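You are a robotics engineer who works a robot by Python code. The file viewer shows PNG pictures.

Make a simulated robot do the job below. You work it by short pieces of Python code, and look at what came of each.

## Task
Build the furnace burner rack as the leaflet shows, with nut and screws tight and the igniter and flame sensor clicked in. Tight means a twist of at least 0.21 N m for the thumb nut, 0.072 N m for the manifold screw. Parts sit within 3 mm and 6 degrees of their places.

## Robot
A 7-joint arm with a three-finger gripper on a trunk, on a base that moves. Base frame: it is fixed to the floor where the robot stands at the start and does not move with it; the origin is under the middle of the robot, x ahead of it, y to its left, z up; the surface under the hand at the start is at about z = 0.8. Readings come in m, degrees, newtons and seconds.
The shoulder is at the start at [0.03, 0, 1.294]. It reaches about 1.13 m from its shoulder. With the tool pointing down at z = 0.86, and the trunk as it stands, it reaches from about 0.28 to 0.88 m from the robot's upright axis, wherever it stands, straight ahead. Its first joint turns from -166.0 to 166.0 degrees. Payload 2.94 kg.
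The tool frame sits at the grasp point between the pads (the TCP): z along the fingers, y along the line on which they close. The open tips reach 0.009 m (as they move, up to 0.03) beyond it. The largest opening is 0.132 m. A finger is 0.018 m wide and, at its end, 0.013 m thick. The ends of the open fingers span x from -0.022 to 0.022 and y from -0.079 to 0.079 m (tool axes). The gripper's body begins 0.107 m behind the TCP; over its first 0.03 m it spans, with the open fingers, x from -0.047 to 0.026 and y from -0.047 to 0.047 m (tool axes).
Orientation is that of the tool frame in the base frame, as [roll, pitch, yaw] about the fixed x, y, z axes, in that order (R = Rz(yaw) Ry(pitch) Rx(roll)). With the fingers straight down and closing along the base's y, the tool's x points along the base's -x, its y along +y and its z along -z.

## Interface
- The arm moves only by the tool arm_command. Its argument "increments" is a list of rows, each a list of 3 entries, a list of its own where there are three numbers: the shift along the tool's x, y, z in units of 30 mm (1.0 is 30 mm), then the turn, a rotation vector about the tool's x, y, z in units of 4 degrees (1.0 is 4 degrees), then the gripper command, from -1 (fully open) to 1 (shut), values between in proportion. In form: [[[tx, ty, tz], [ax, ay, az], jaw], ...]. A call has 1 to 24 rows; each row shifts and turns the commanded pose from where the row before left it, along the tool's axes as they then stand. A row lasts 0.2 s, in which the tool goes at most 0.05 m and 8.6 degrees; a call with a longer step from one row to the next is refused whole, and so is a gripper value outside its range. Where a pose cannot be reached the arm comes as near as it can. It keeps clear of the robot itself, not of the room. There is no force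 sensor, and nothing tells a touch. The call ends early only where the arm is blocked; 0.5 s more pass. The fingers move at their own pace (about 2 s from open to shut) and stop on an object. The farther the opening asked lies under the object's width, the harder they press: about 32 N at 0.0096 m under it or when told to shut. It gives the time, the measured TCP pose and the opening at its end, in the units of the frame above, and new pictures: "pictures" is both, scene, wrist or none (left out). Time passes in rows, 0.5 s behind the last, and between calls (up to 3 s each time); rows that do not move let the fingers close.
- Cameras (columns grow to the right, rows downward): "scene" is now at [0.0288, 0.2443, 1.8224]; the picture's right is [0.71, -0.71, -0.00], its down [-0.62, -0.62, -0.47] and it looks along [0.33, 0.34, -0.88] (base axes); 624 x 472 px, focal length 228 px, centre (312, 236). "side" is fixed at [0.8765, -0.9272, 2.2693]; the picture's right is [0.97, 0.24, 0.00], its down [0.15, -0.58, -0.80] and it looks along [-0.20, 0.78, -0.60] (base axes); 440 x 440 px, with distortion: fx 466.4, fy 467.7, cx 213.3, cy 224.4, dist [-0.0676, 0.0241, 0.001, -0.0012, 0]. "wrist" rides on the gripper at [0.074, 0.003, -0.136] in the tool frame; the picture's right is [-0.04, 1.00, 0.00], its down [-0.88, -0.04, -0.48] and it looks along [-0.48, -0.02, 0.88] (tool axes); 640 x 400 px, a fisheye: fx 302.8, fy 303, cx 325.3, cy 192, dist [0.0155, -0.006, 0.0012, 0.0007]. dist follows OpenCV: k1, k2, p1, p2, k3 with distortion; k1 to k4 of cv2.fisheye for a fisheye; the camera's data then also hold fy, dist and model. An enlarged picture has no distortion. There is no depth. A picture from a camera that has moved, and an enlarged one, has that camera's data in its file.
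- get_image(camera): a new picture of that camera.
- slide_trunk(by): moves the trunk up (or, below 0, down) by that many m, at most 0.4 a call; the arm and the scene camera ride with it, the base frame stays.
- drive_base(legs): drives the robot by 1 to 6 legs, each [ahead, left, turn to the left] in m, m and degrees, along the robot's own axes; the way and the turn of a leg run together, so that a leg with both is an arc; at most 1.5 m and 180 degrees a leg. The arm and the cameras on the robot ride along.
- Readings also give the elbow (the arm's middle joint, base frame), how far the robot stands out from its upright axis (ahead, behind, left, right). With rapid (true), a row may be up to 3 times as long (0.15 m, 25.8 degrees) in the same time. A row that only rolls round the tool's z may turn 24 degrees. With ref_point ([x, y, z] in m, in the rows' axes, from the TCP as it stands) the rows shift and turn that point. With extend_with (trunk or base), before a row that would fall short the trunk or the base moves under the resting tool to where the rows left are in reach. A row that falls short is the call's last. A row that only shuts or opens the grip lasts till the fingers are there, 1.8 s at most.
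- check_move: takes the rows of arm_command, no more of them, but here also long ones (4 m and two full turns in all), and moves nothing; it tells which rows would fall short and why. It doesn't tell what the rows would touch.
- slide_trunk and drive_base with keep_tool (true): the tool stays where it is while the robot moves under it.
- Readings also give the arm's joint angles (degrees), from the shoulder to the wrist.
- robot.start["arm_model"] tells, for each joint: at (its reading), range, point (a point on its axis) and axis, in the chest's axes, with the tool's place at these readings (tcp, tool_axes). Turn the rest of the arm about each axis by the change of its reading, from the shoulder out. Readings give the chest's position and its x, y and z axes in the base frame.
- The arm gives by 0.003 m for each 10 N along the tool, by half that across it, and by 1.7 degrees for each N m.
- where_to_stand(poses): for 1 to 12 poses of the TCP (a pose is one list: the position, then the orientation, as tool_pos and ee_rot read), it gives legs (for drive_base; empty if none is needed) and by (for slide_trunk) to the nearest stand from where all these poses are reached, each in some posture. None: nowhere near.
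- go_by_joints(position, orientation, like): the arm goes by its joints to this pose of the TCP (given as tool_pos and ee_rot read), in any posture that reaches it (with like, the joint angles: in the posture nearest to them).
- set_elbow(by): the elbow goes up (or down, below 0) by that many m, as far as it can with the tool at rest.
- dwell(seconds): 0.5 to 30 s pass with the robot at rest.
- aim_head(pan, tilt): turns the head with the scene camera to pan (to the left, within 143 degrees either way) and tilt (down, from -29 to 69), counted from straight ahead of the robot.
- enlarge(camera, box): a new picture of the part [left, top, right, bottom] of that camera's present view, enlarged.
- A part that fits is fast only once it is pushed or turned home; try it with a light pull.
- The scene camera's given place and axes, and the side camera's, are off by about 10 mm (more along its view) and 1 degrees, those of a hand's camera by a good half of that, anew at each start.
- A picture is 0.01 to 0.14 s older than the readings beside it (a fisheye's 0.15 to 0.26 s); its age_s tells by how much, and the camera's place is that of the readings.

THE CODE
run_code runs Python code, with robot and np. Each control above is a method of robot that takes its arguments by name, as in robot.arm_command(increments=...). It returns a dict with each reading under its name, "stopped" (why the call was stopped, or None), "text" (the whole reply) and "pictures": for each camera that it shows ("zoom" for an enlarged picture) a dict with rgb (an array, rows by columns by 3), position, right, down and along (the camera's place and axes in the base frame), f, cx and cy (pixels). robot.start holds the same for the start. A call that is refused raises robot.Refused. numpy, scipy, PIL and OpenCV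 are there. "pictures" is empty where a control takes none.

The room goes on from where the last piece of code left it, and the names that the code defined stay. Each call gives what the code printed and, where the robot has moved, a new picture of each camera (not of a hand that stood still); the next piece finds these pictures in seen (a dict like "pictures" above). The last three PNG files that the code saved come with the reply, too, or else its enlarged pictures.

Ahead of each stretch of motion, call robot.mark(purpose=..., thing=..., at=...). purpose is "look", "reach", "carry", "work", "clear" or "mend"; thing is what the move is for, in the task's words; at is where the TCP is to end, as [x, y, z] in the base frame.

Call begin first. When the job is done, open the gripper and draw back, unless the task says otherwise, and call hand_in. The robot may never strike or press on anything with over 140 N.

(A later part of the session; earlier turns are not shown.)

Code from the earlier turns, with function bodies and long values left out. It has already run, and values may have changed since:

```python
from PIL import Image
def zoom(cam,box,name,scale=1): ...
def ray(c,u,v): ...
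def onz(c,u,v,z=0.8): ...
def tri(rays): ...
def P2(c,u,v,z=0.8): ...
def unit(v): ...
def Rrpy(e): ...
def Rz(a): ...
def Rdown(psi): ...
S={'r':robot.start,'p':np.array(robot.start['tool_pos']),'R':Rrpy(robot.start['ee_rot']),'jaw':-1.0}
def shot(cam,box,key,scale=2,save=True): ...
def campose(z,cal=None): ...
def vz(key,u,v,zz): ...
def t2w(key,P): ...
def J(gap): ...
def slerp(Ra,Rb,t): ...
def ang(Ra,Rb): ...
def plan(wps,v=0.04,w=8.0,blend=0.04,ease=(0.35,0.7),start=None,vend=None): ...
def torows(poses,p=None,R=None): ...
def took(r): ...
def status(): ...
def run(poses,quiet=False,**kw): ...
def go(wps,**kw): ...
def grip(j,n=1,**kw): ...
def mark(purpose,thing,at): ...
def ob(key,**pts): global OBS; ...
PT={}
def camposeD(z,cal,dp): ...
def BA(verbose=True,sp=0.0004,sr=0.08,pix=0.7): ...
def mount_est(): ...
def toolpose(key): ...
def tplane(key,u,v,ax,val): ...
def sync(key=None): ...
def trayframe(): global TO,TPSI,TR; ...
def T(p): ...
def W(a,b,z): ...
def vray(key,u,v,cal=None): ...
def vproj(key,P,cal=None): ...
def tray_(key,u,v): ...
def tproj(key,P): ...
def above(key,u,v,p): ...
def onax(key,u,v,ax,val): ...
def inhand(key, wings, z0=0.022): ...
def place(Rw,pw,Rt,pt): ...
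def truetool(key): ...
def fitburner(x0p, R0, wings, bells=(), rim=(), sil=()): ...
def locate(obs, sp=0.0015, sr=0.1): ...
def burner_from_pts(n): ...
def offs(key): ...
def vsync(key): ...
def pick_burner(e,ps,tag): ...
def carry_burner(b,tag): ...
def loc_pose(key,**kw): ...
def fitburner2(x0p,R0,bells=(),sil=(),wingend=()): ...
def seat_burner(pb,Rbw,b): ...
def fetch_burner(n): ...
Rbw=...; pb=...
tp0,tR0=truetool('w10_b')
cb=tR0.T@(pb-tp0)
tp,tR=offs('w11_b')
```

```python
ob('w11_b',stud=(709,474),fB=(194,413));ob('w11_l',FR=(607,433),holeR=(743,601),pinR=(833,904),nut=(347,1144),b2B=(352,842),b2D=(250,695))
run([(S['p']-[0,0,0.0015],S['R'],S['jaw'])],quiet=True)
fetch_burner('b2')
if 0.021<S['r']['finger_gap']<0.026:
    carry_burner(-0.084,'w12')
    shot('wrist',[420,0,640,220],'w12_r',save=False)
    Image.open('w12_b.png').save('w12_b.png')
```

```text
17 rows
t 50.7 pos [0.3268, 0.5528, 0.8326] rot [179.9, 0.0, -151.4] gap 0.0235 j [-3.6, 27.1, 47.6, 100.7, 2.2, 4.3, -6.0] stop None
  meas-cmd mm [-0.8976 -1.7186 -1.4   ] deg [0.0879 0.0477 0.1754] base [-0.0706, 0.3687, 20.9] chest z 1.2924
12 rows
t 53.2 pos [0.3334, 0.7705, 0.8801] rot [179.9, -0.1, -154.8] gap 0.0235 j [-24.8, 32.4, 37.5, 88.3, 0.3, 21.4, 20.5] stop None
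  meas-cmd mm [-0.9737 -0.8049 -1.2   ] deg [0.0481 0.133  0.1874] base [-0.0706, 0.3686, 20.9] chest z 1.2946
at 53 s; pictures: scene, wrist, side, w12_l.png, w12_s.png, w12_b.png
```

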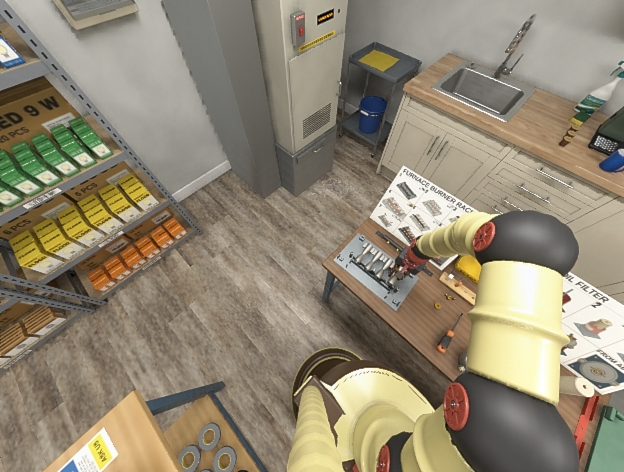

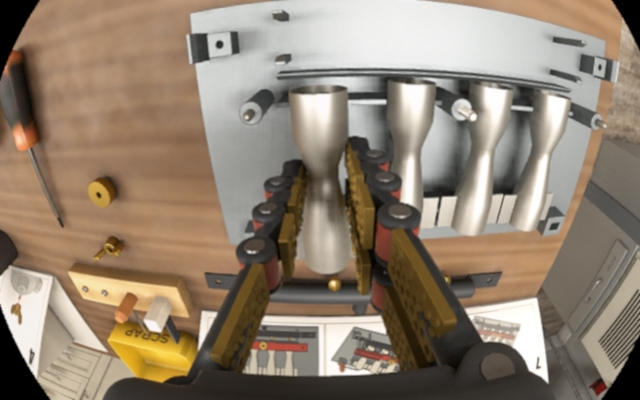

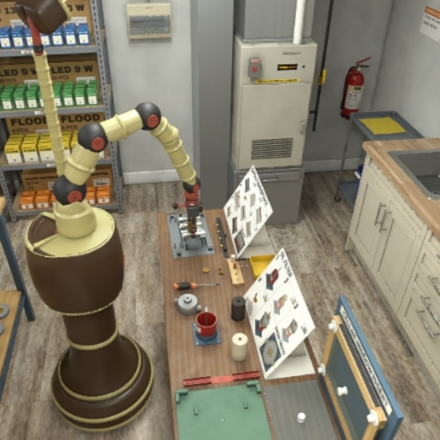

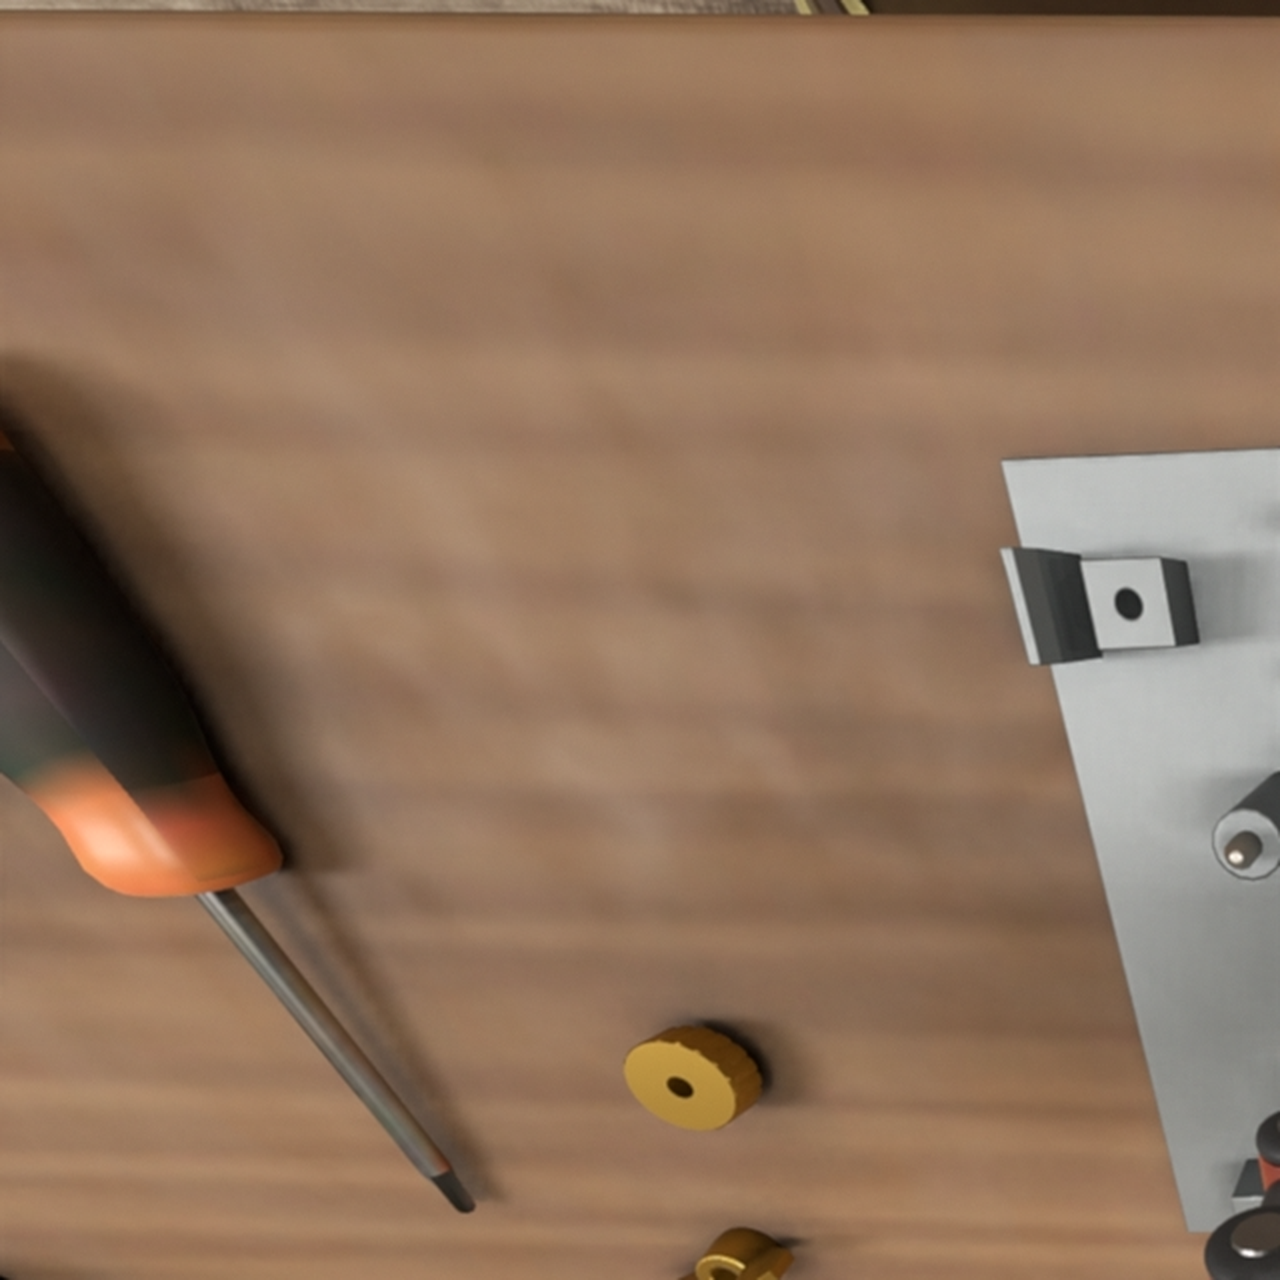

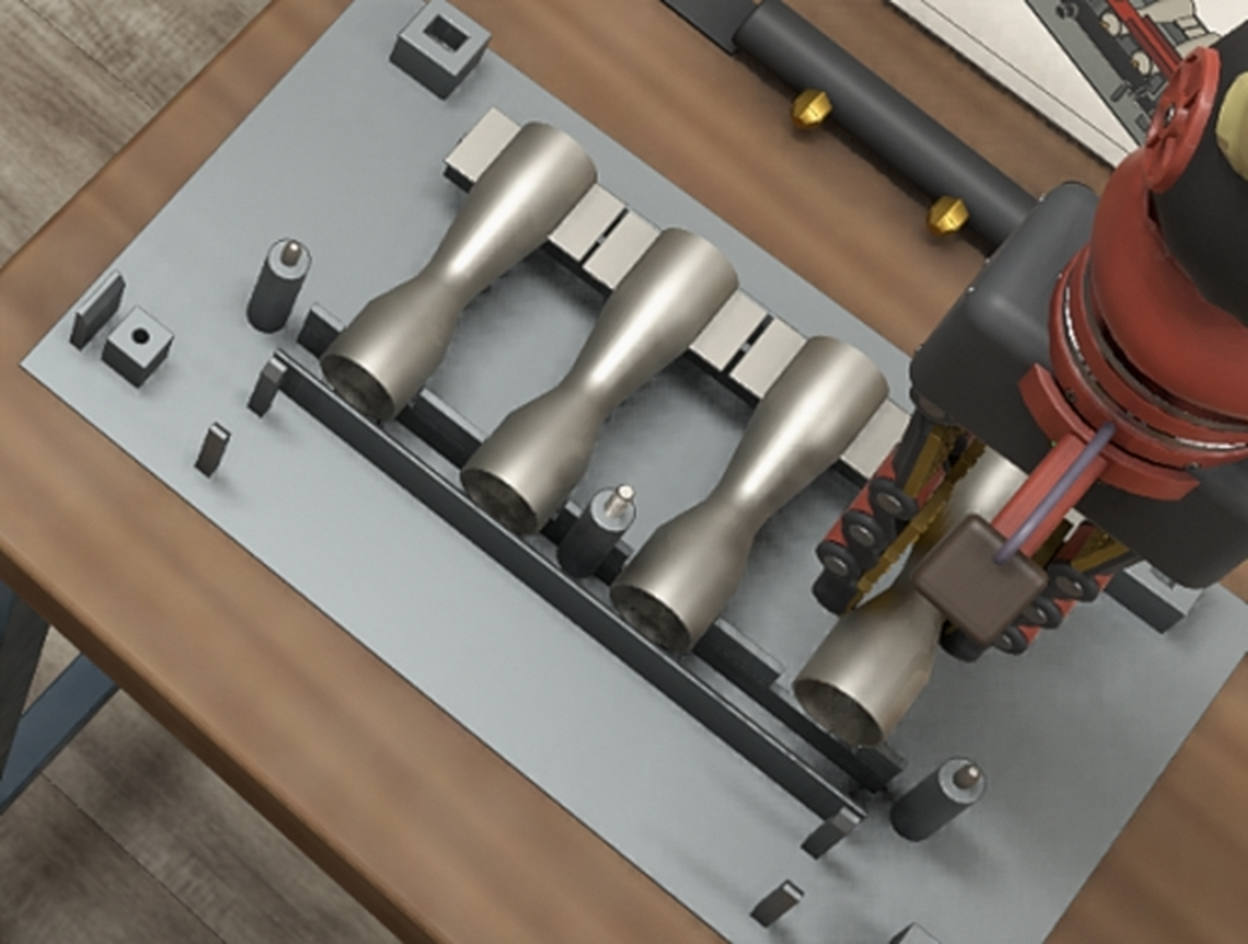

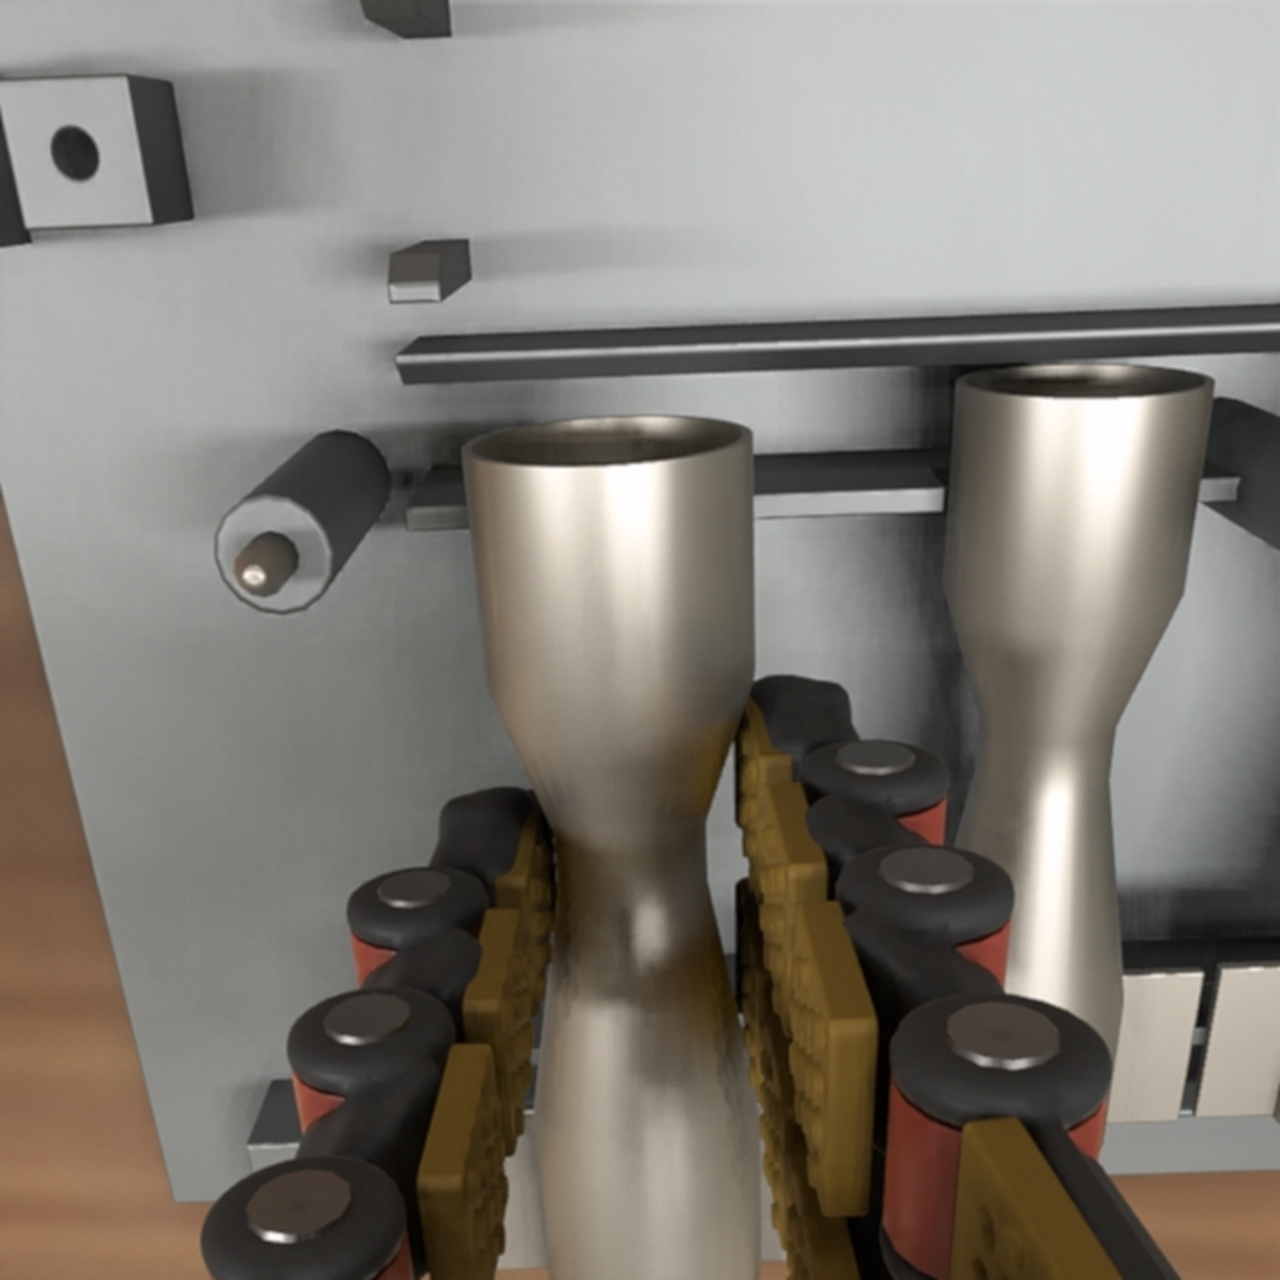

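```python
ob('w12_b',holeR=(75,153),pinR=(254,575),BR=(174,1201))
ob('w12_l',FR=(1002,461),holeR=(1129,604),pinR=(1236,857),nut=(680,1087),sdTip=(473,1211))
ob('w12_s',FL=(19,364),holeL=(141,336),stud=(624,492),pinR=(972,771),pinL=(293,245),sockL=(443,33))
loc_pose('w12_b');loc_pose('w12_s');offs('w12_b')
pb,Rbw=fitburner2(W(.0413,-.084,.86),Rdown(TPSI+180),[('w12_b',607,441),('w12_s',838,713)],[('w12_b',462,452),('w12_b',753,438),('w12_b',540,1180),('w12_b',760,1200)],[('w12_b',525,1266),('w12_b',770,1262)])
zt=PT['FL'][2]-0.0015
dB=unit((PT['barF']-PT['barN'])*[1,1,0]);lB=np.array([-dB[1],dB[0],0])
def Bf(p): q=p-PT['barC'];return np.array([q@dB,q@lB,p[2]])
for uv in [(127,0),(405,760),(600,1260)]: print('board foot',Bf(vz('w2_bar',*uv,zt)))
for uv in [(60,85),(330,760),(545,1270)]: print('board top',Bf(vz('w2_bar',*uv,zt+0.012)))
p=vz('w2_bar',832,912,zt+0.0015);print('bar edge',Bf(p),Bf(above('w2_bar',795,940,p)))
p=vz('w2_bar',650,918,zt+0.0015);print('bar edge',Bf(p),Bf(above('w2_bar',603,938,p)))
print(PT['barC'],PT['barN'],PT['barF'],np.linalg.norm(PT['barF']-PT['barN']),np.degrees(np.arctan2(dB[1],dB[0])))
for a_,b_ in [((496,135),(570,167)),((781,1156),(831,1169))]: print('hole d',np.linalg.norm(vz('w2_bar',*a_,zt+.0015)-vz('w2_bar',*b_,zt+.0015)))
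```

```text
locate [ 0.3627  0.1512 -0.0446] [-0.0113  0.0073  0.0051] resid [ 0.4 -0.3 -0.6  0.3  1.8 -0.5 -0.1  0.7  0.  -0.1 -0.4  0.1  0.1  0.2 -1.  -0.3]
locate [0.1677 0.077  0.0093] [-0.0189 -0.0149  0.0036] resid [-0.  -0.3 -1.  -0.1 -0.1 -0.6  0.3 -0.3  0.   0.9  0.8  0.6]
true-cmd [-1.2959  0.0858 -1.7553] [0.1183 0.1185 0.0622]
resid [-0.1 -0.4 -0.6 -2.2  0.4  1.  -0.2 -0.  -1.1  1.1  0.8 -0.2]
burner [ 0.0411 -0.0844  0.8589] [0.4633 0.266  0.8647]
board foot [-0.1378 -0.0388  0.7963]
board foot [-0.0608 -0.0399  0.7963]
board foot [ 0.0194 -0.0391  0.7963]
board top [-0.1284 -0.0392  0.8083]
board top [-0.0633 -0.0398  0.8083]
board top [ 0.0131 -0.0387  0.8083]
bar edge [-0.0403  0.013   0.7978] [-0.0403  0.0129  0.8097]
bar edge [-0.0394 -0.0128  0.7978] [-0.0402 -0.0132  0.8083]
[0.66   0.0539 0.7981] [0.5447 0.0052 0.7981] [0.7755 0.1026 0.7981] 0.2505285917038593 22.875745058028148
hole d 0.007538258584434026
hole d 0.007604198248776024
at 53 s; pictures: none, as the robot has not moved
```

```python
pb2=pb+[0,0,0.001]
seat_burner(pb2,Rbw,-0.084)
shot('wrist',[230,20,420,260],'w13_b',scale=1.5)
```

```text
8 rows
t 54.9 pos [0.3324, 0.7706, 0.8498] rot [179.8, 0.1, -156.0] gap 0.0235 j [-24.7, 35.7, 38.4, 86.2, 0.7, 19.2, 21.0] stop None
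  meas-cmd mm [-1.8934 -1.1005  0.6375] deg [ 0.2234 -0.0097 -0.1476] base [-0.0706, 0.3687, 20.9] chest z 1.2946
at 55 s; pictures: scene, wrist, side, w13_b.png
```

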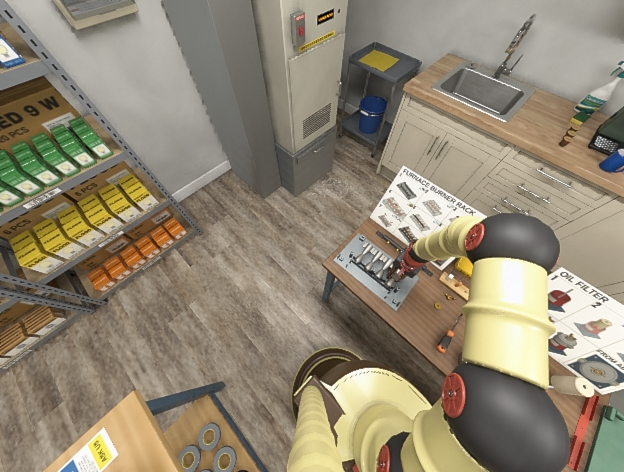

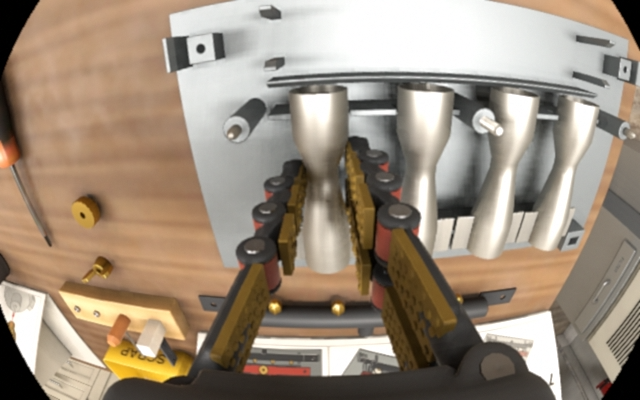

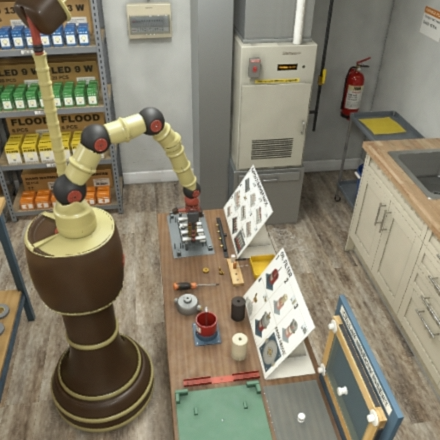

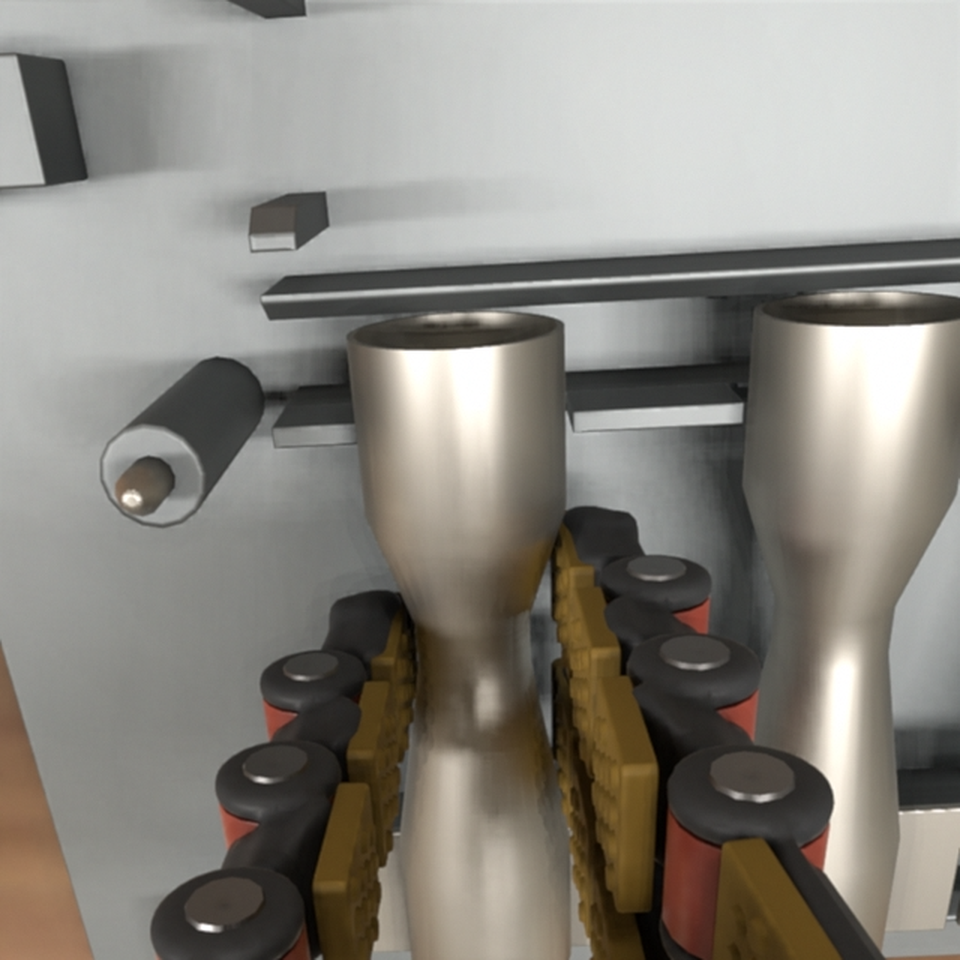

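```python
p0=S['p'].copy();mark('clear','burner',p0+[0,0,0.05])
grip(J(0.034),quiet=True)
psB=np.degrees(np.arctan2(dB[1],dB[0]))
gB=PT['barC']-dB*0.063;gB[2]=zt+0.030+0.002
mark('reach','hold-down bar',gB)
P=plan([(np.r_[p0[:2],0.95],None,None),([0.43,0.50,1.02],None,None),([0.57,0.13,1.02],Rdown(psB),J(0.036)),(np.r_[gB[:2],0.93],None,None),(gB+[0,0,0.035],None,None)],v=0.046,blend=0.06)
print(len(P));run(P+[P[-1]]*1)
shot('wrist',[230,20,420,260],'w14_bar');shot('scene',[324,228,432,314],'s14_tray')
```

```text
24
25 rows
t 63.2 pos [0.602, 0.0292, 0.8637] rot [-179.8, 0.0, -156.8] gap 0.0363 j [49.8, 57.5, 23.1, 56.4, 0.2, 42.6, -52.0] stop None
  meas-cmd mm [ 0.0502 -0.2008  0.3568] deg [-0.184  -0.0783  0.3243] base [-0.0706, 0.3686, 20.9] chest z 1.293
at 63 s; pictures: scene, wrist, side, w14_bar.png, s14_tray.png
```

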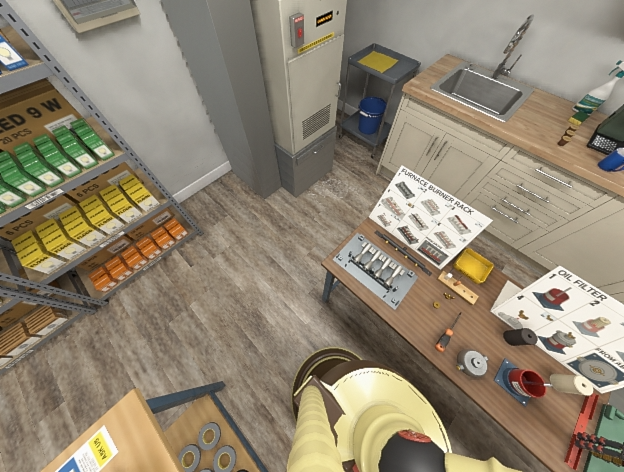

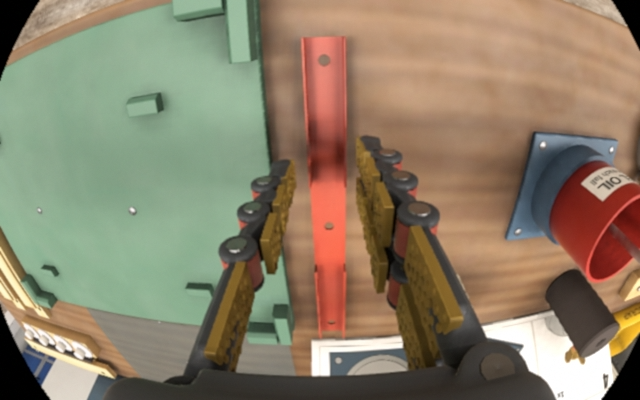

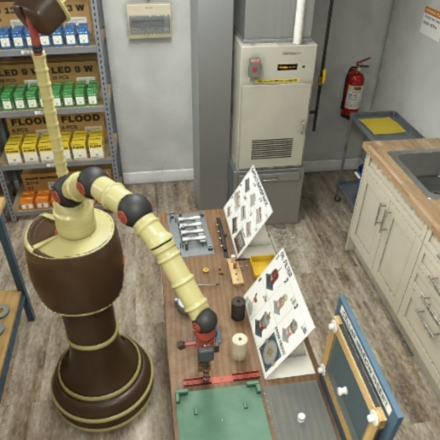

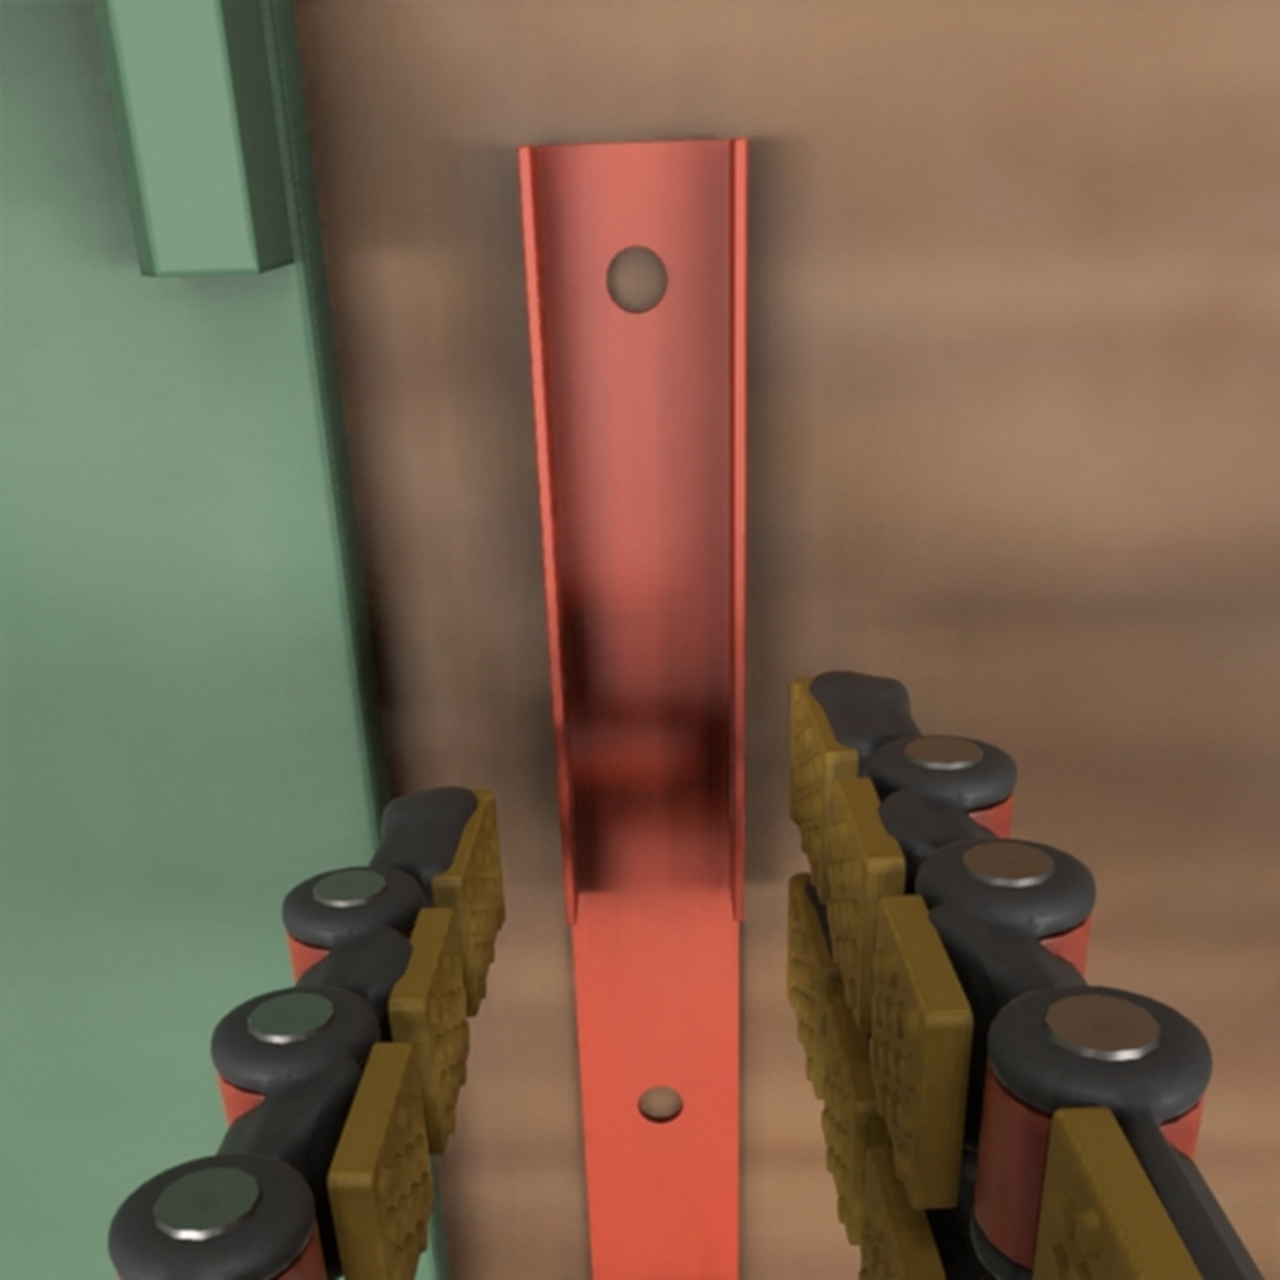

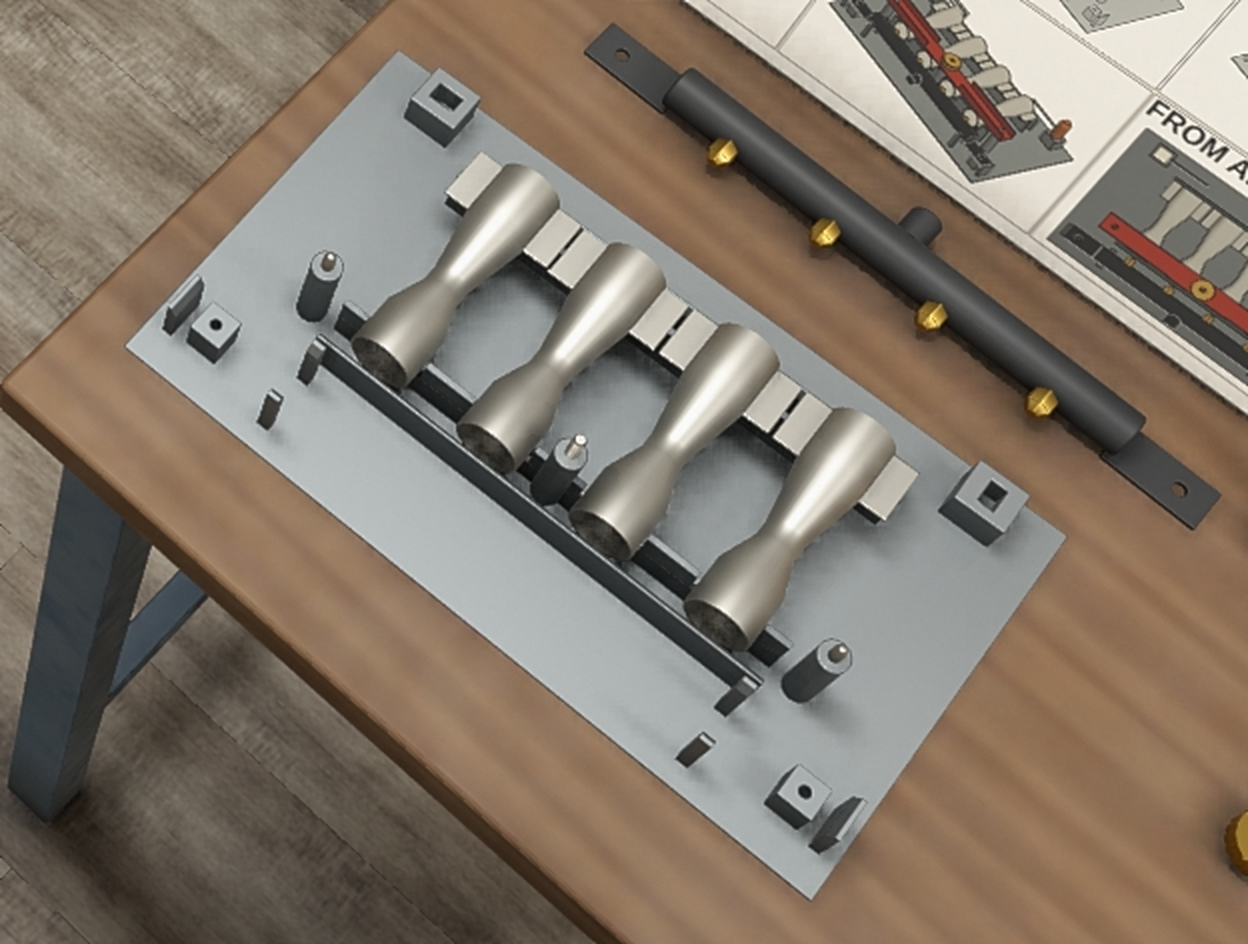

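```python
ob('w14_bar',barN=(637,280),barC=(660,1104))
ob('s14_tray',FL=(125,346),FR=(812,899),BR=(1066,538),BL=(399,51),holeL=(216,324),holeR=(805,791),stud=(580,440),pinR=(841,650),pinL=(330,257),manL=(622,54),manR=(1180,489))
shot('wrist',[500,110,640,260],'w14_blue');shot('scene',[415,295,490,360],'s14_sd');shot('scene',[420,255,490,315],'s14_block')
loc_pose('w14_bar');tp,tR=offs('w14_bar');print(Bf(tp))
print(tplane('w14_bar',791,680,0,.022),tplane('w14_bar',495,793,0,.009))
```

```text
locate [ 0.7691 -1.2306 -0.5068] [-0.0198 -0.0056  0.0163] resid [-0.3  0.1  0.2 -0.1]
true-cmd [ 1.0339 -0.8419 -1.3304] [-0.044  -0.0557  0.3047]
[-0.0624 -0.0012  0.862 ]
[0.022  0.0182 0.0292] [ 0.009  -0.0176  0.0292]
at 63 s; pictures: w14_blue.png, s14_sd.png, s14_block.png
```

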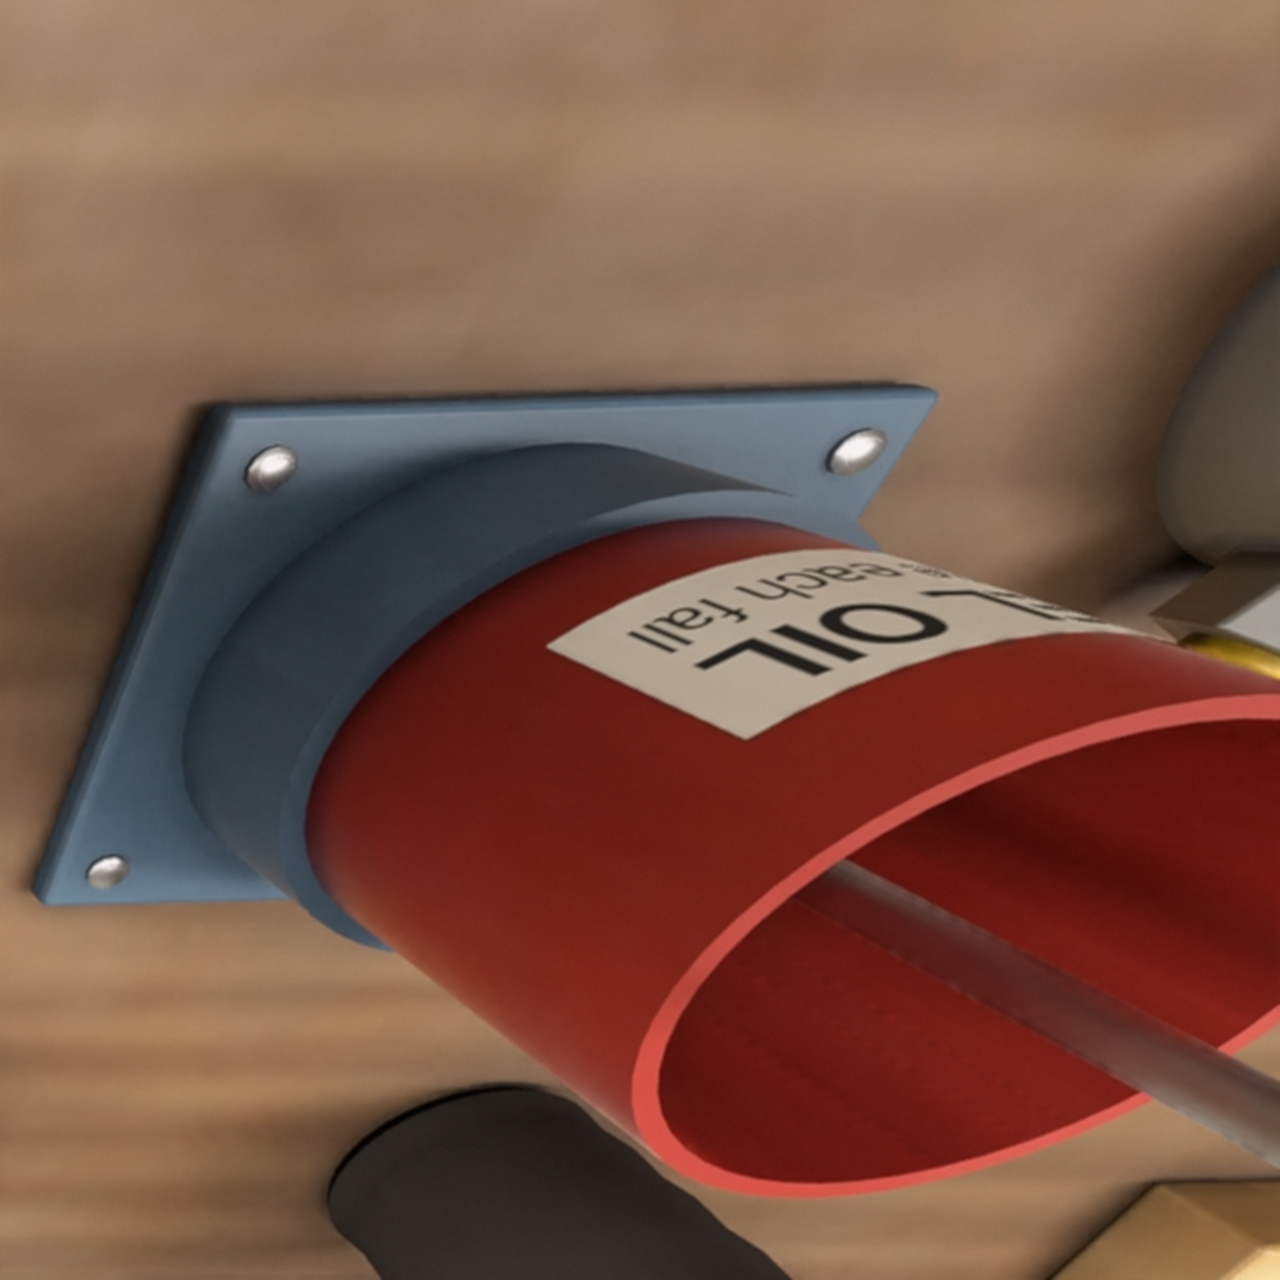

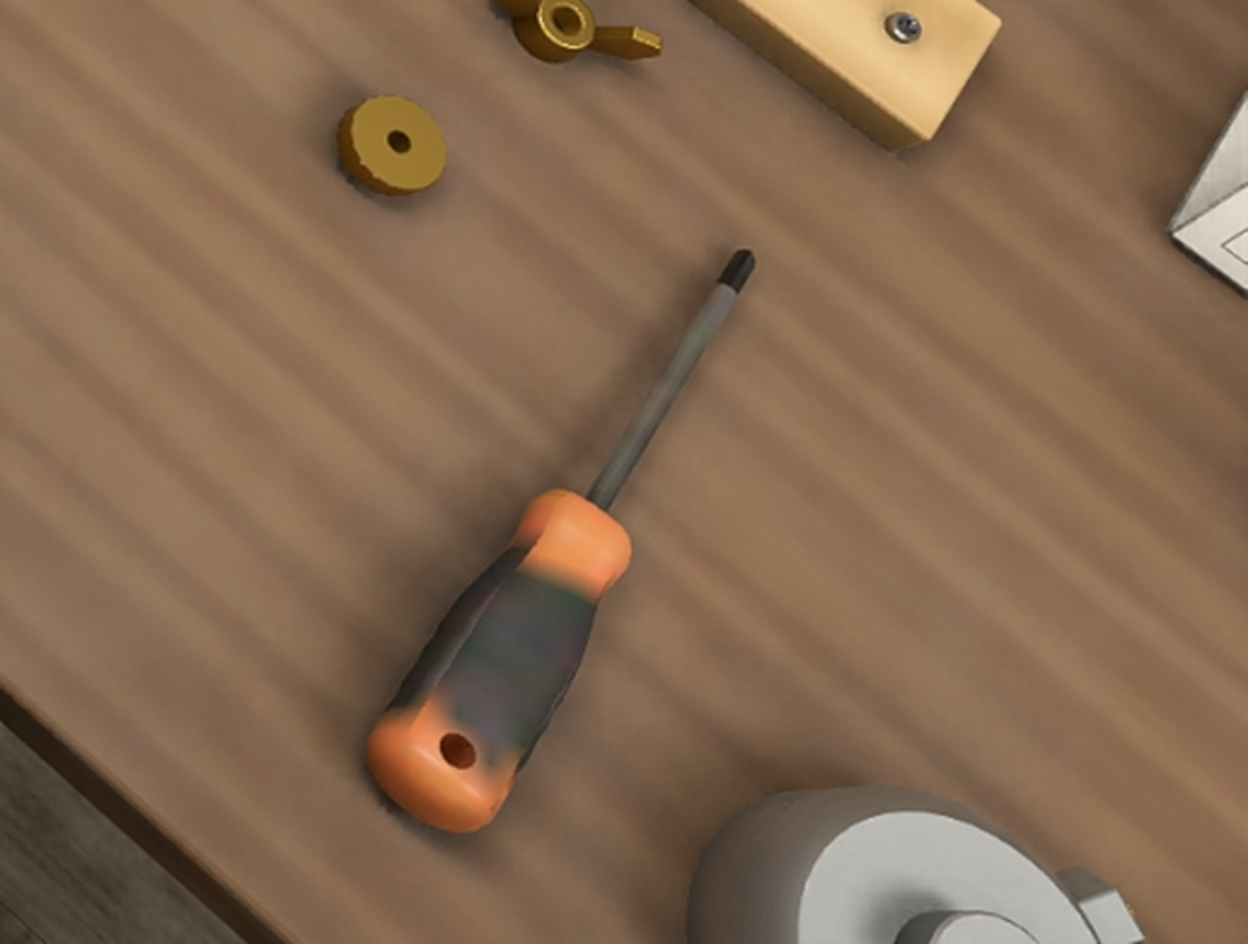

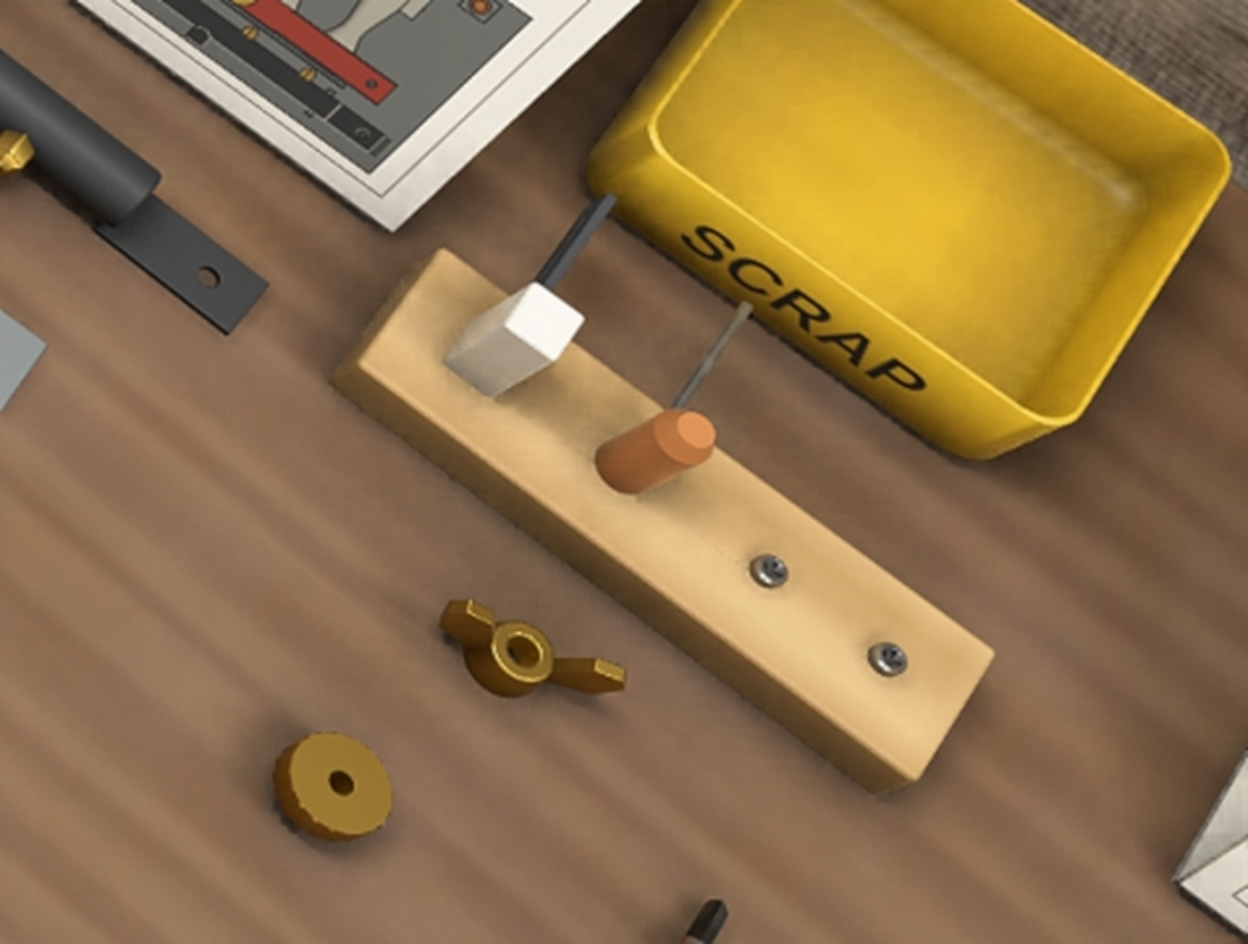

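```python
ob('w14_blue',rivet1=(271,468),rivet2=(857,451),rivet3=(107,872),lab1=(546,647),lab2=(746,739))
ob('s14_sd',nut=(399,141),wing=(566,19),scr2=(905,25),sdTip=(750,252),sdHole=(457,750))
ob('s14_block',nut=(341,782),wing=(522,651),scr1=(772,568),scr2=(891,657),sensTop=(696,431),manR=(208,276),BR=(47,346),ign1=(539,281),ign2=(585,320),ign3=(554,362),ign4=(503,326))
g=S['p']+lB*0.001;g[2]=0.8262;Rg=Rz(-0.25)@S['R']
P=plan([(g+[0,0,0.015],Rg,J(0.034)),(g,None,None)],v=0.012,blend=0.005)
run(P+[P[-1]]+[(g,Rg,J(0.015))]*2)
shot('wrist',[230,20,420,260],'w15_bar',scale=1.5)
```

```text
8 rows
t 66.1 pos [0.6025, 0.0292, 0.8297] rot [-180.0, -0.1, -157.2] gap 0.0258 j [49.7, 61.9, 22.6, 53.4, 0.1, 41.9, -51.4] stop None
  meas-cmd mm [ 0.939  -1.1222  3.5   ] deg [-0.0386  0.0922  0.1743] base [-0.0706, 0.3686, 20.9] chest z 1.2942
at 66 s; pictures: scene, wrist, side, w15_bar.png
```

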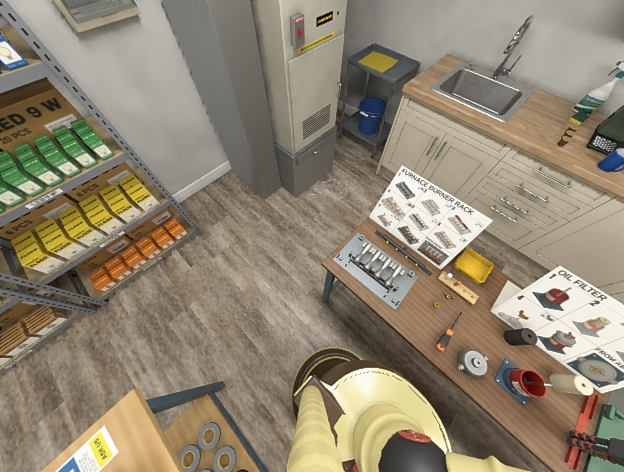

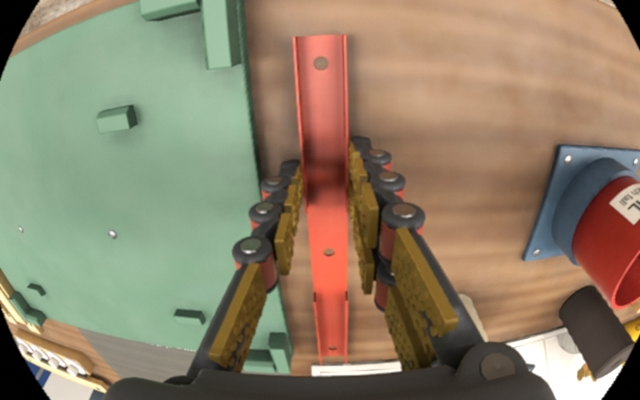

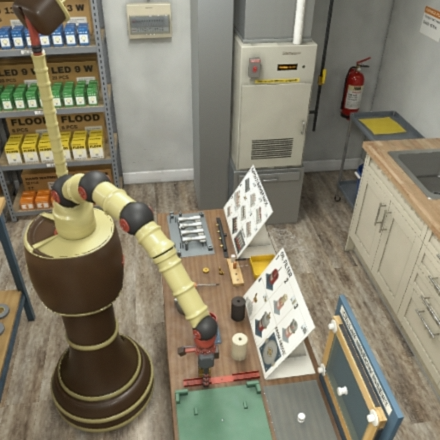

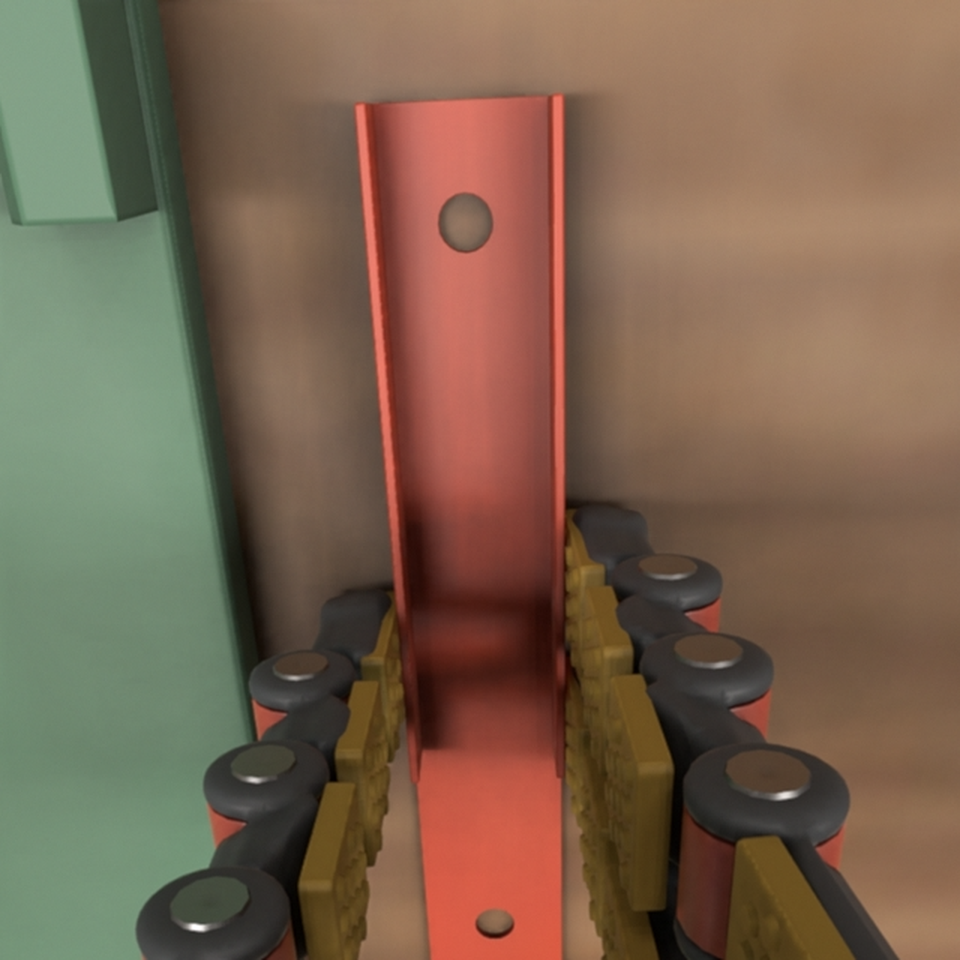

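```python
def twopts(key,uvA,uvB,L):
    # two points at the same tool z, L apart
    z0=0.03
    for _ in range(20):
        A=tplane(key,*uvA,2,z0);B=tplane(key,*uvB,2,z0);o=tray_(key,*uvA)[0];z0=o[2]+(z0-o[2])*L/np.linalg.norm(A-B)
    return A,B
LB=np.linalg.norm(PT['barC']-PT['barN'])
A,B=twopts('w15_bar',(466,222),(494,923),LB);print(LB,A,B)
yaw=np.degrees(np.arctan2(A[1]-B[1],A[0]-B[0]))
pT,RT=place(Rdown(TPSI+90),W(0,0,0.8445),Rz(yaw),B);print(T(pT),yaw)
mark('carry','hold-down bar',pT)
p0=S['p'].copy();R0=S['R'].copy()
P=plan([(np.r_[p0[:2],0.93],None,None),([0.57,0.10,1.025],None,None),([0.43,0.50,1.025],Rdown(80),None),(pT+[0,0,0.09],RT,None),(pT+[0,0,0.028],None,None)],v=0.042,blend=0.05)
print(len(P));run(P+[P[-1]]*2)
shot('wrist',[260,20,390,150],'w16_a');shot('wrist',[270,200,390,370],'w16_b');shot('scene',[324,228,432,314],'s16')
```

```text
0.12517661875937386 [0.0636 0.0001 0.0308] [-0.0615  0.0003  0.0308]
[ 0.0002 -0.0615  0.8753] -0.09265618059535674
26
28 rows
t 73.5 pos [0.2897, 0.775, 0.9045] rot [-180.0, -0.1, -65.0] gap 0.0258 j [-28.6, 25.9, 41.0, 91.7, -0.1, 21.2, -65.1] stop None
  meas-cmd mm [-0.6313 -0.5393  1.1974] deg [-0.0907 -0.0422  0.0801] base [-0.0706, 0.3687, 20.9] chest z 1.294
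at 73 s; pictures: scene, wrist, side, w16_a.png, w16_b.png, s16.png
```

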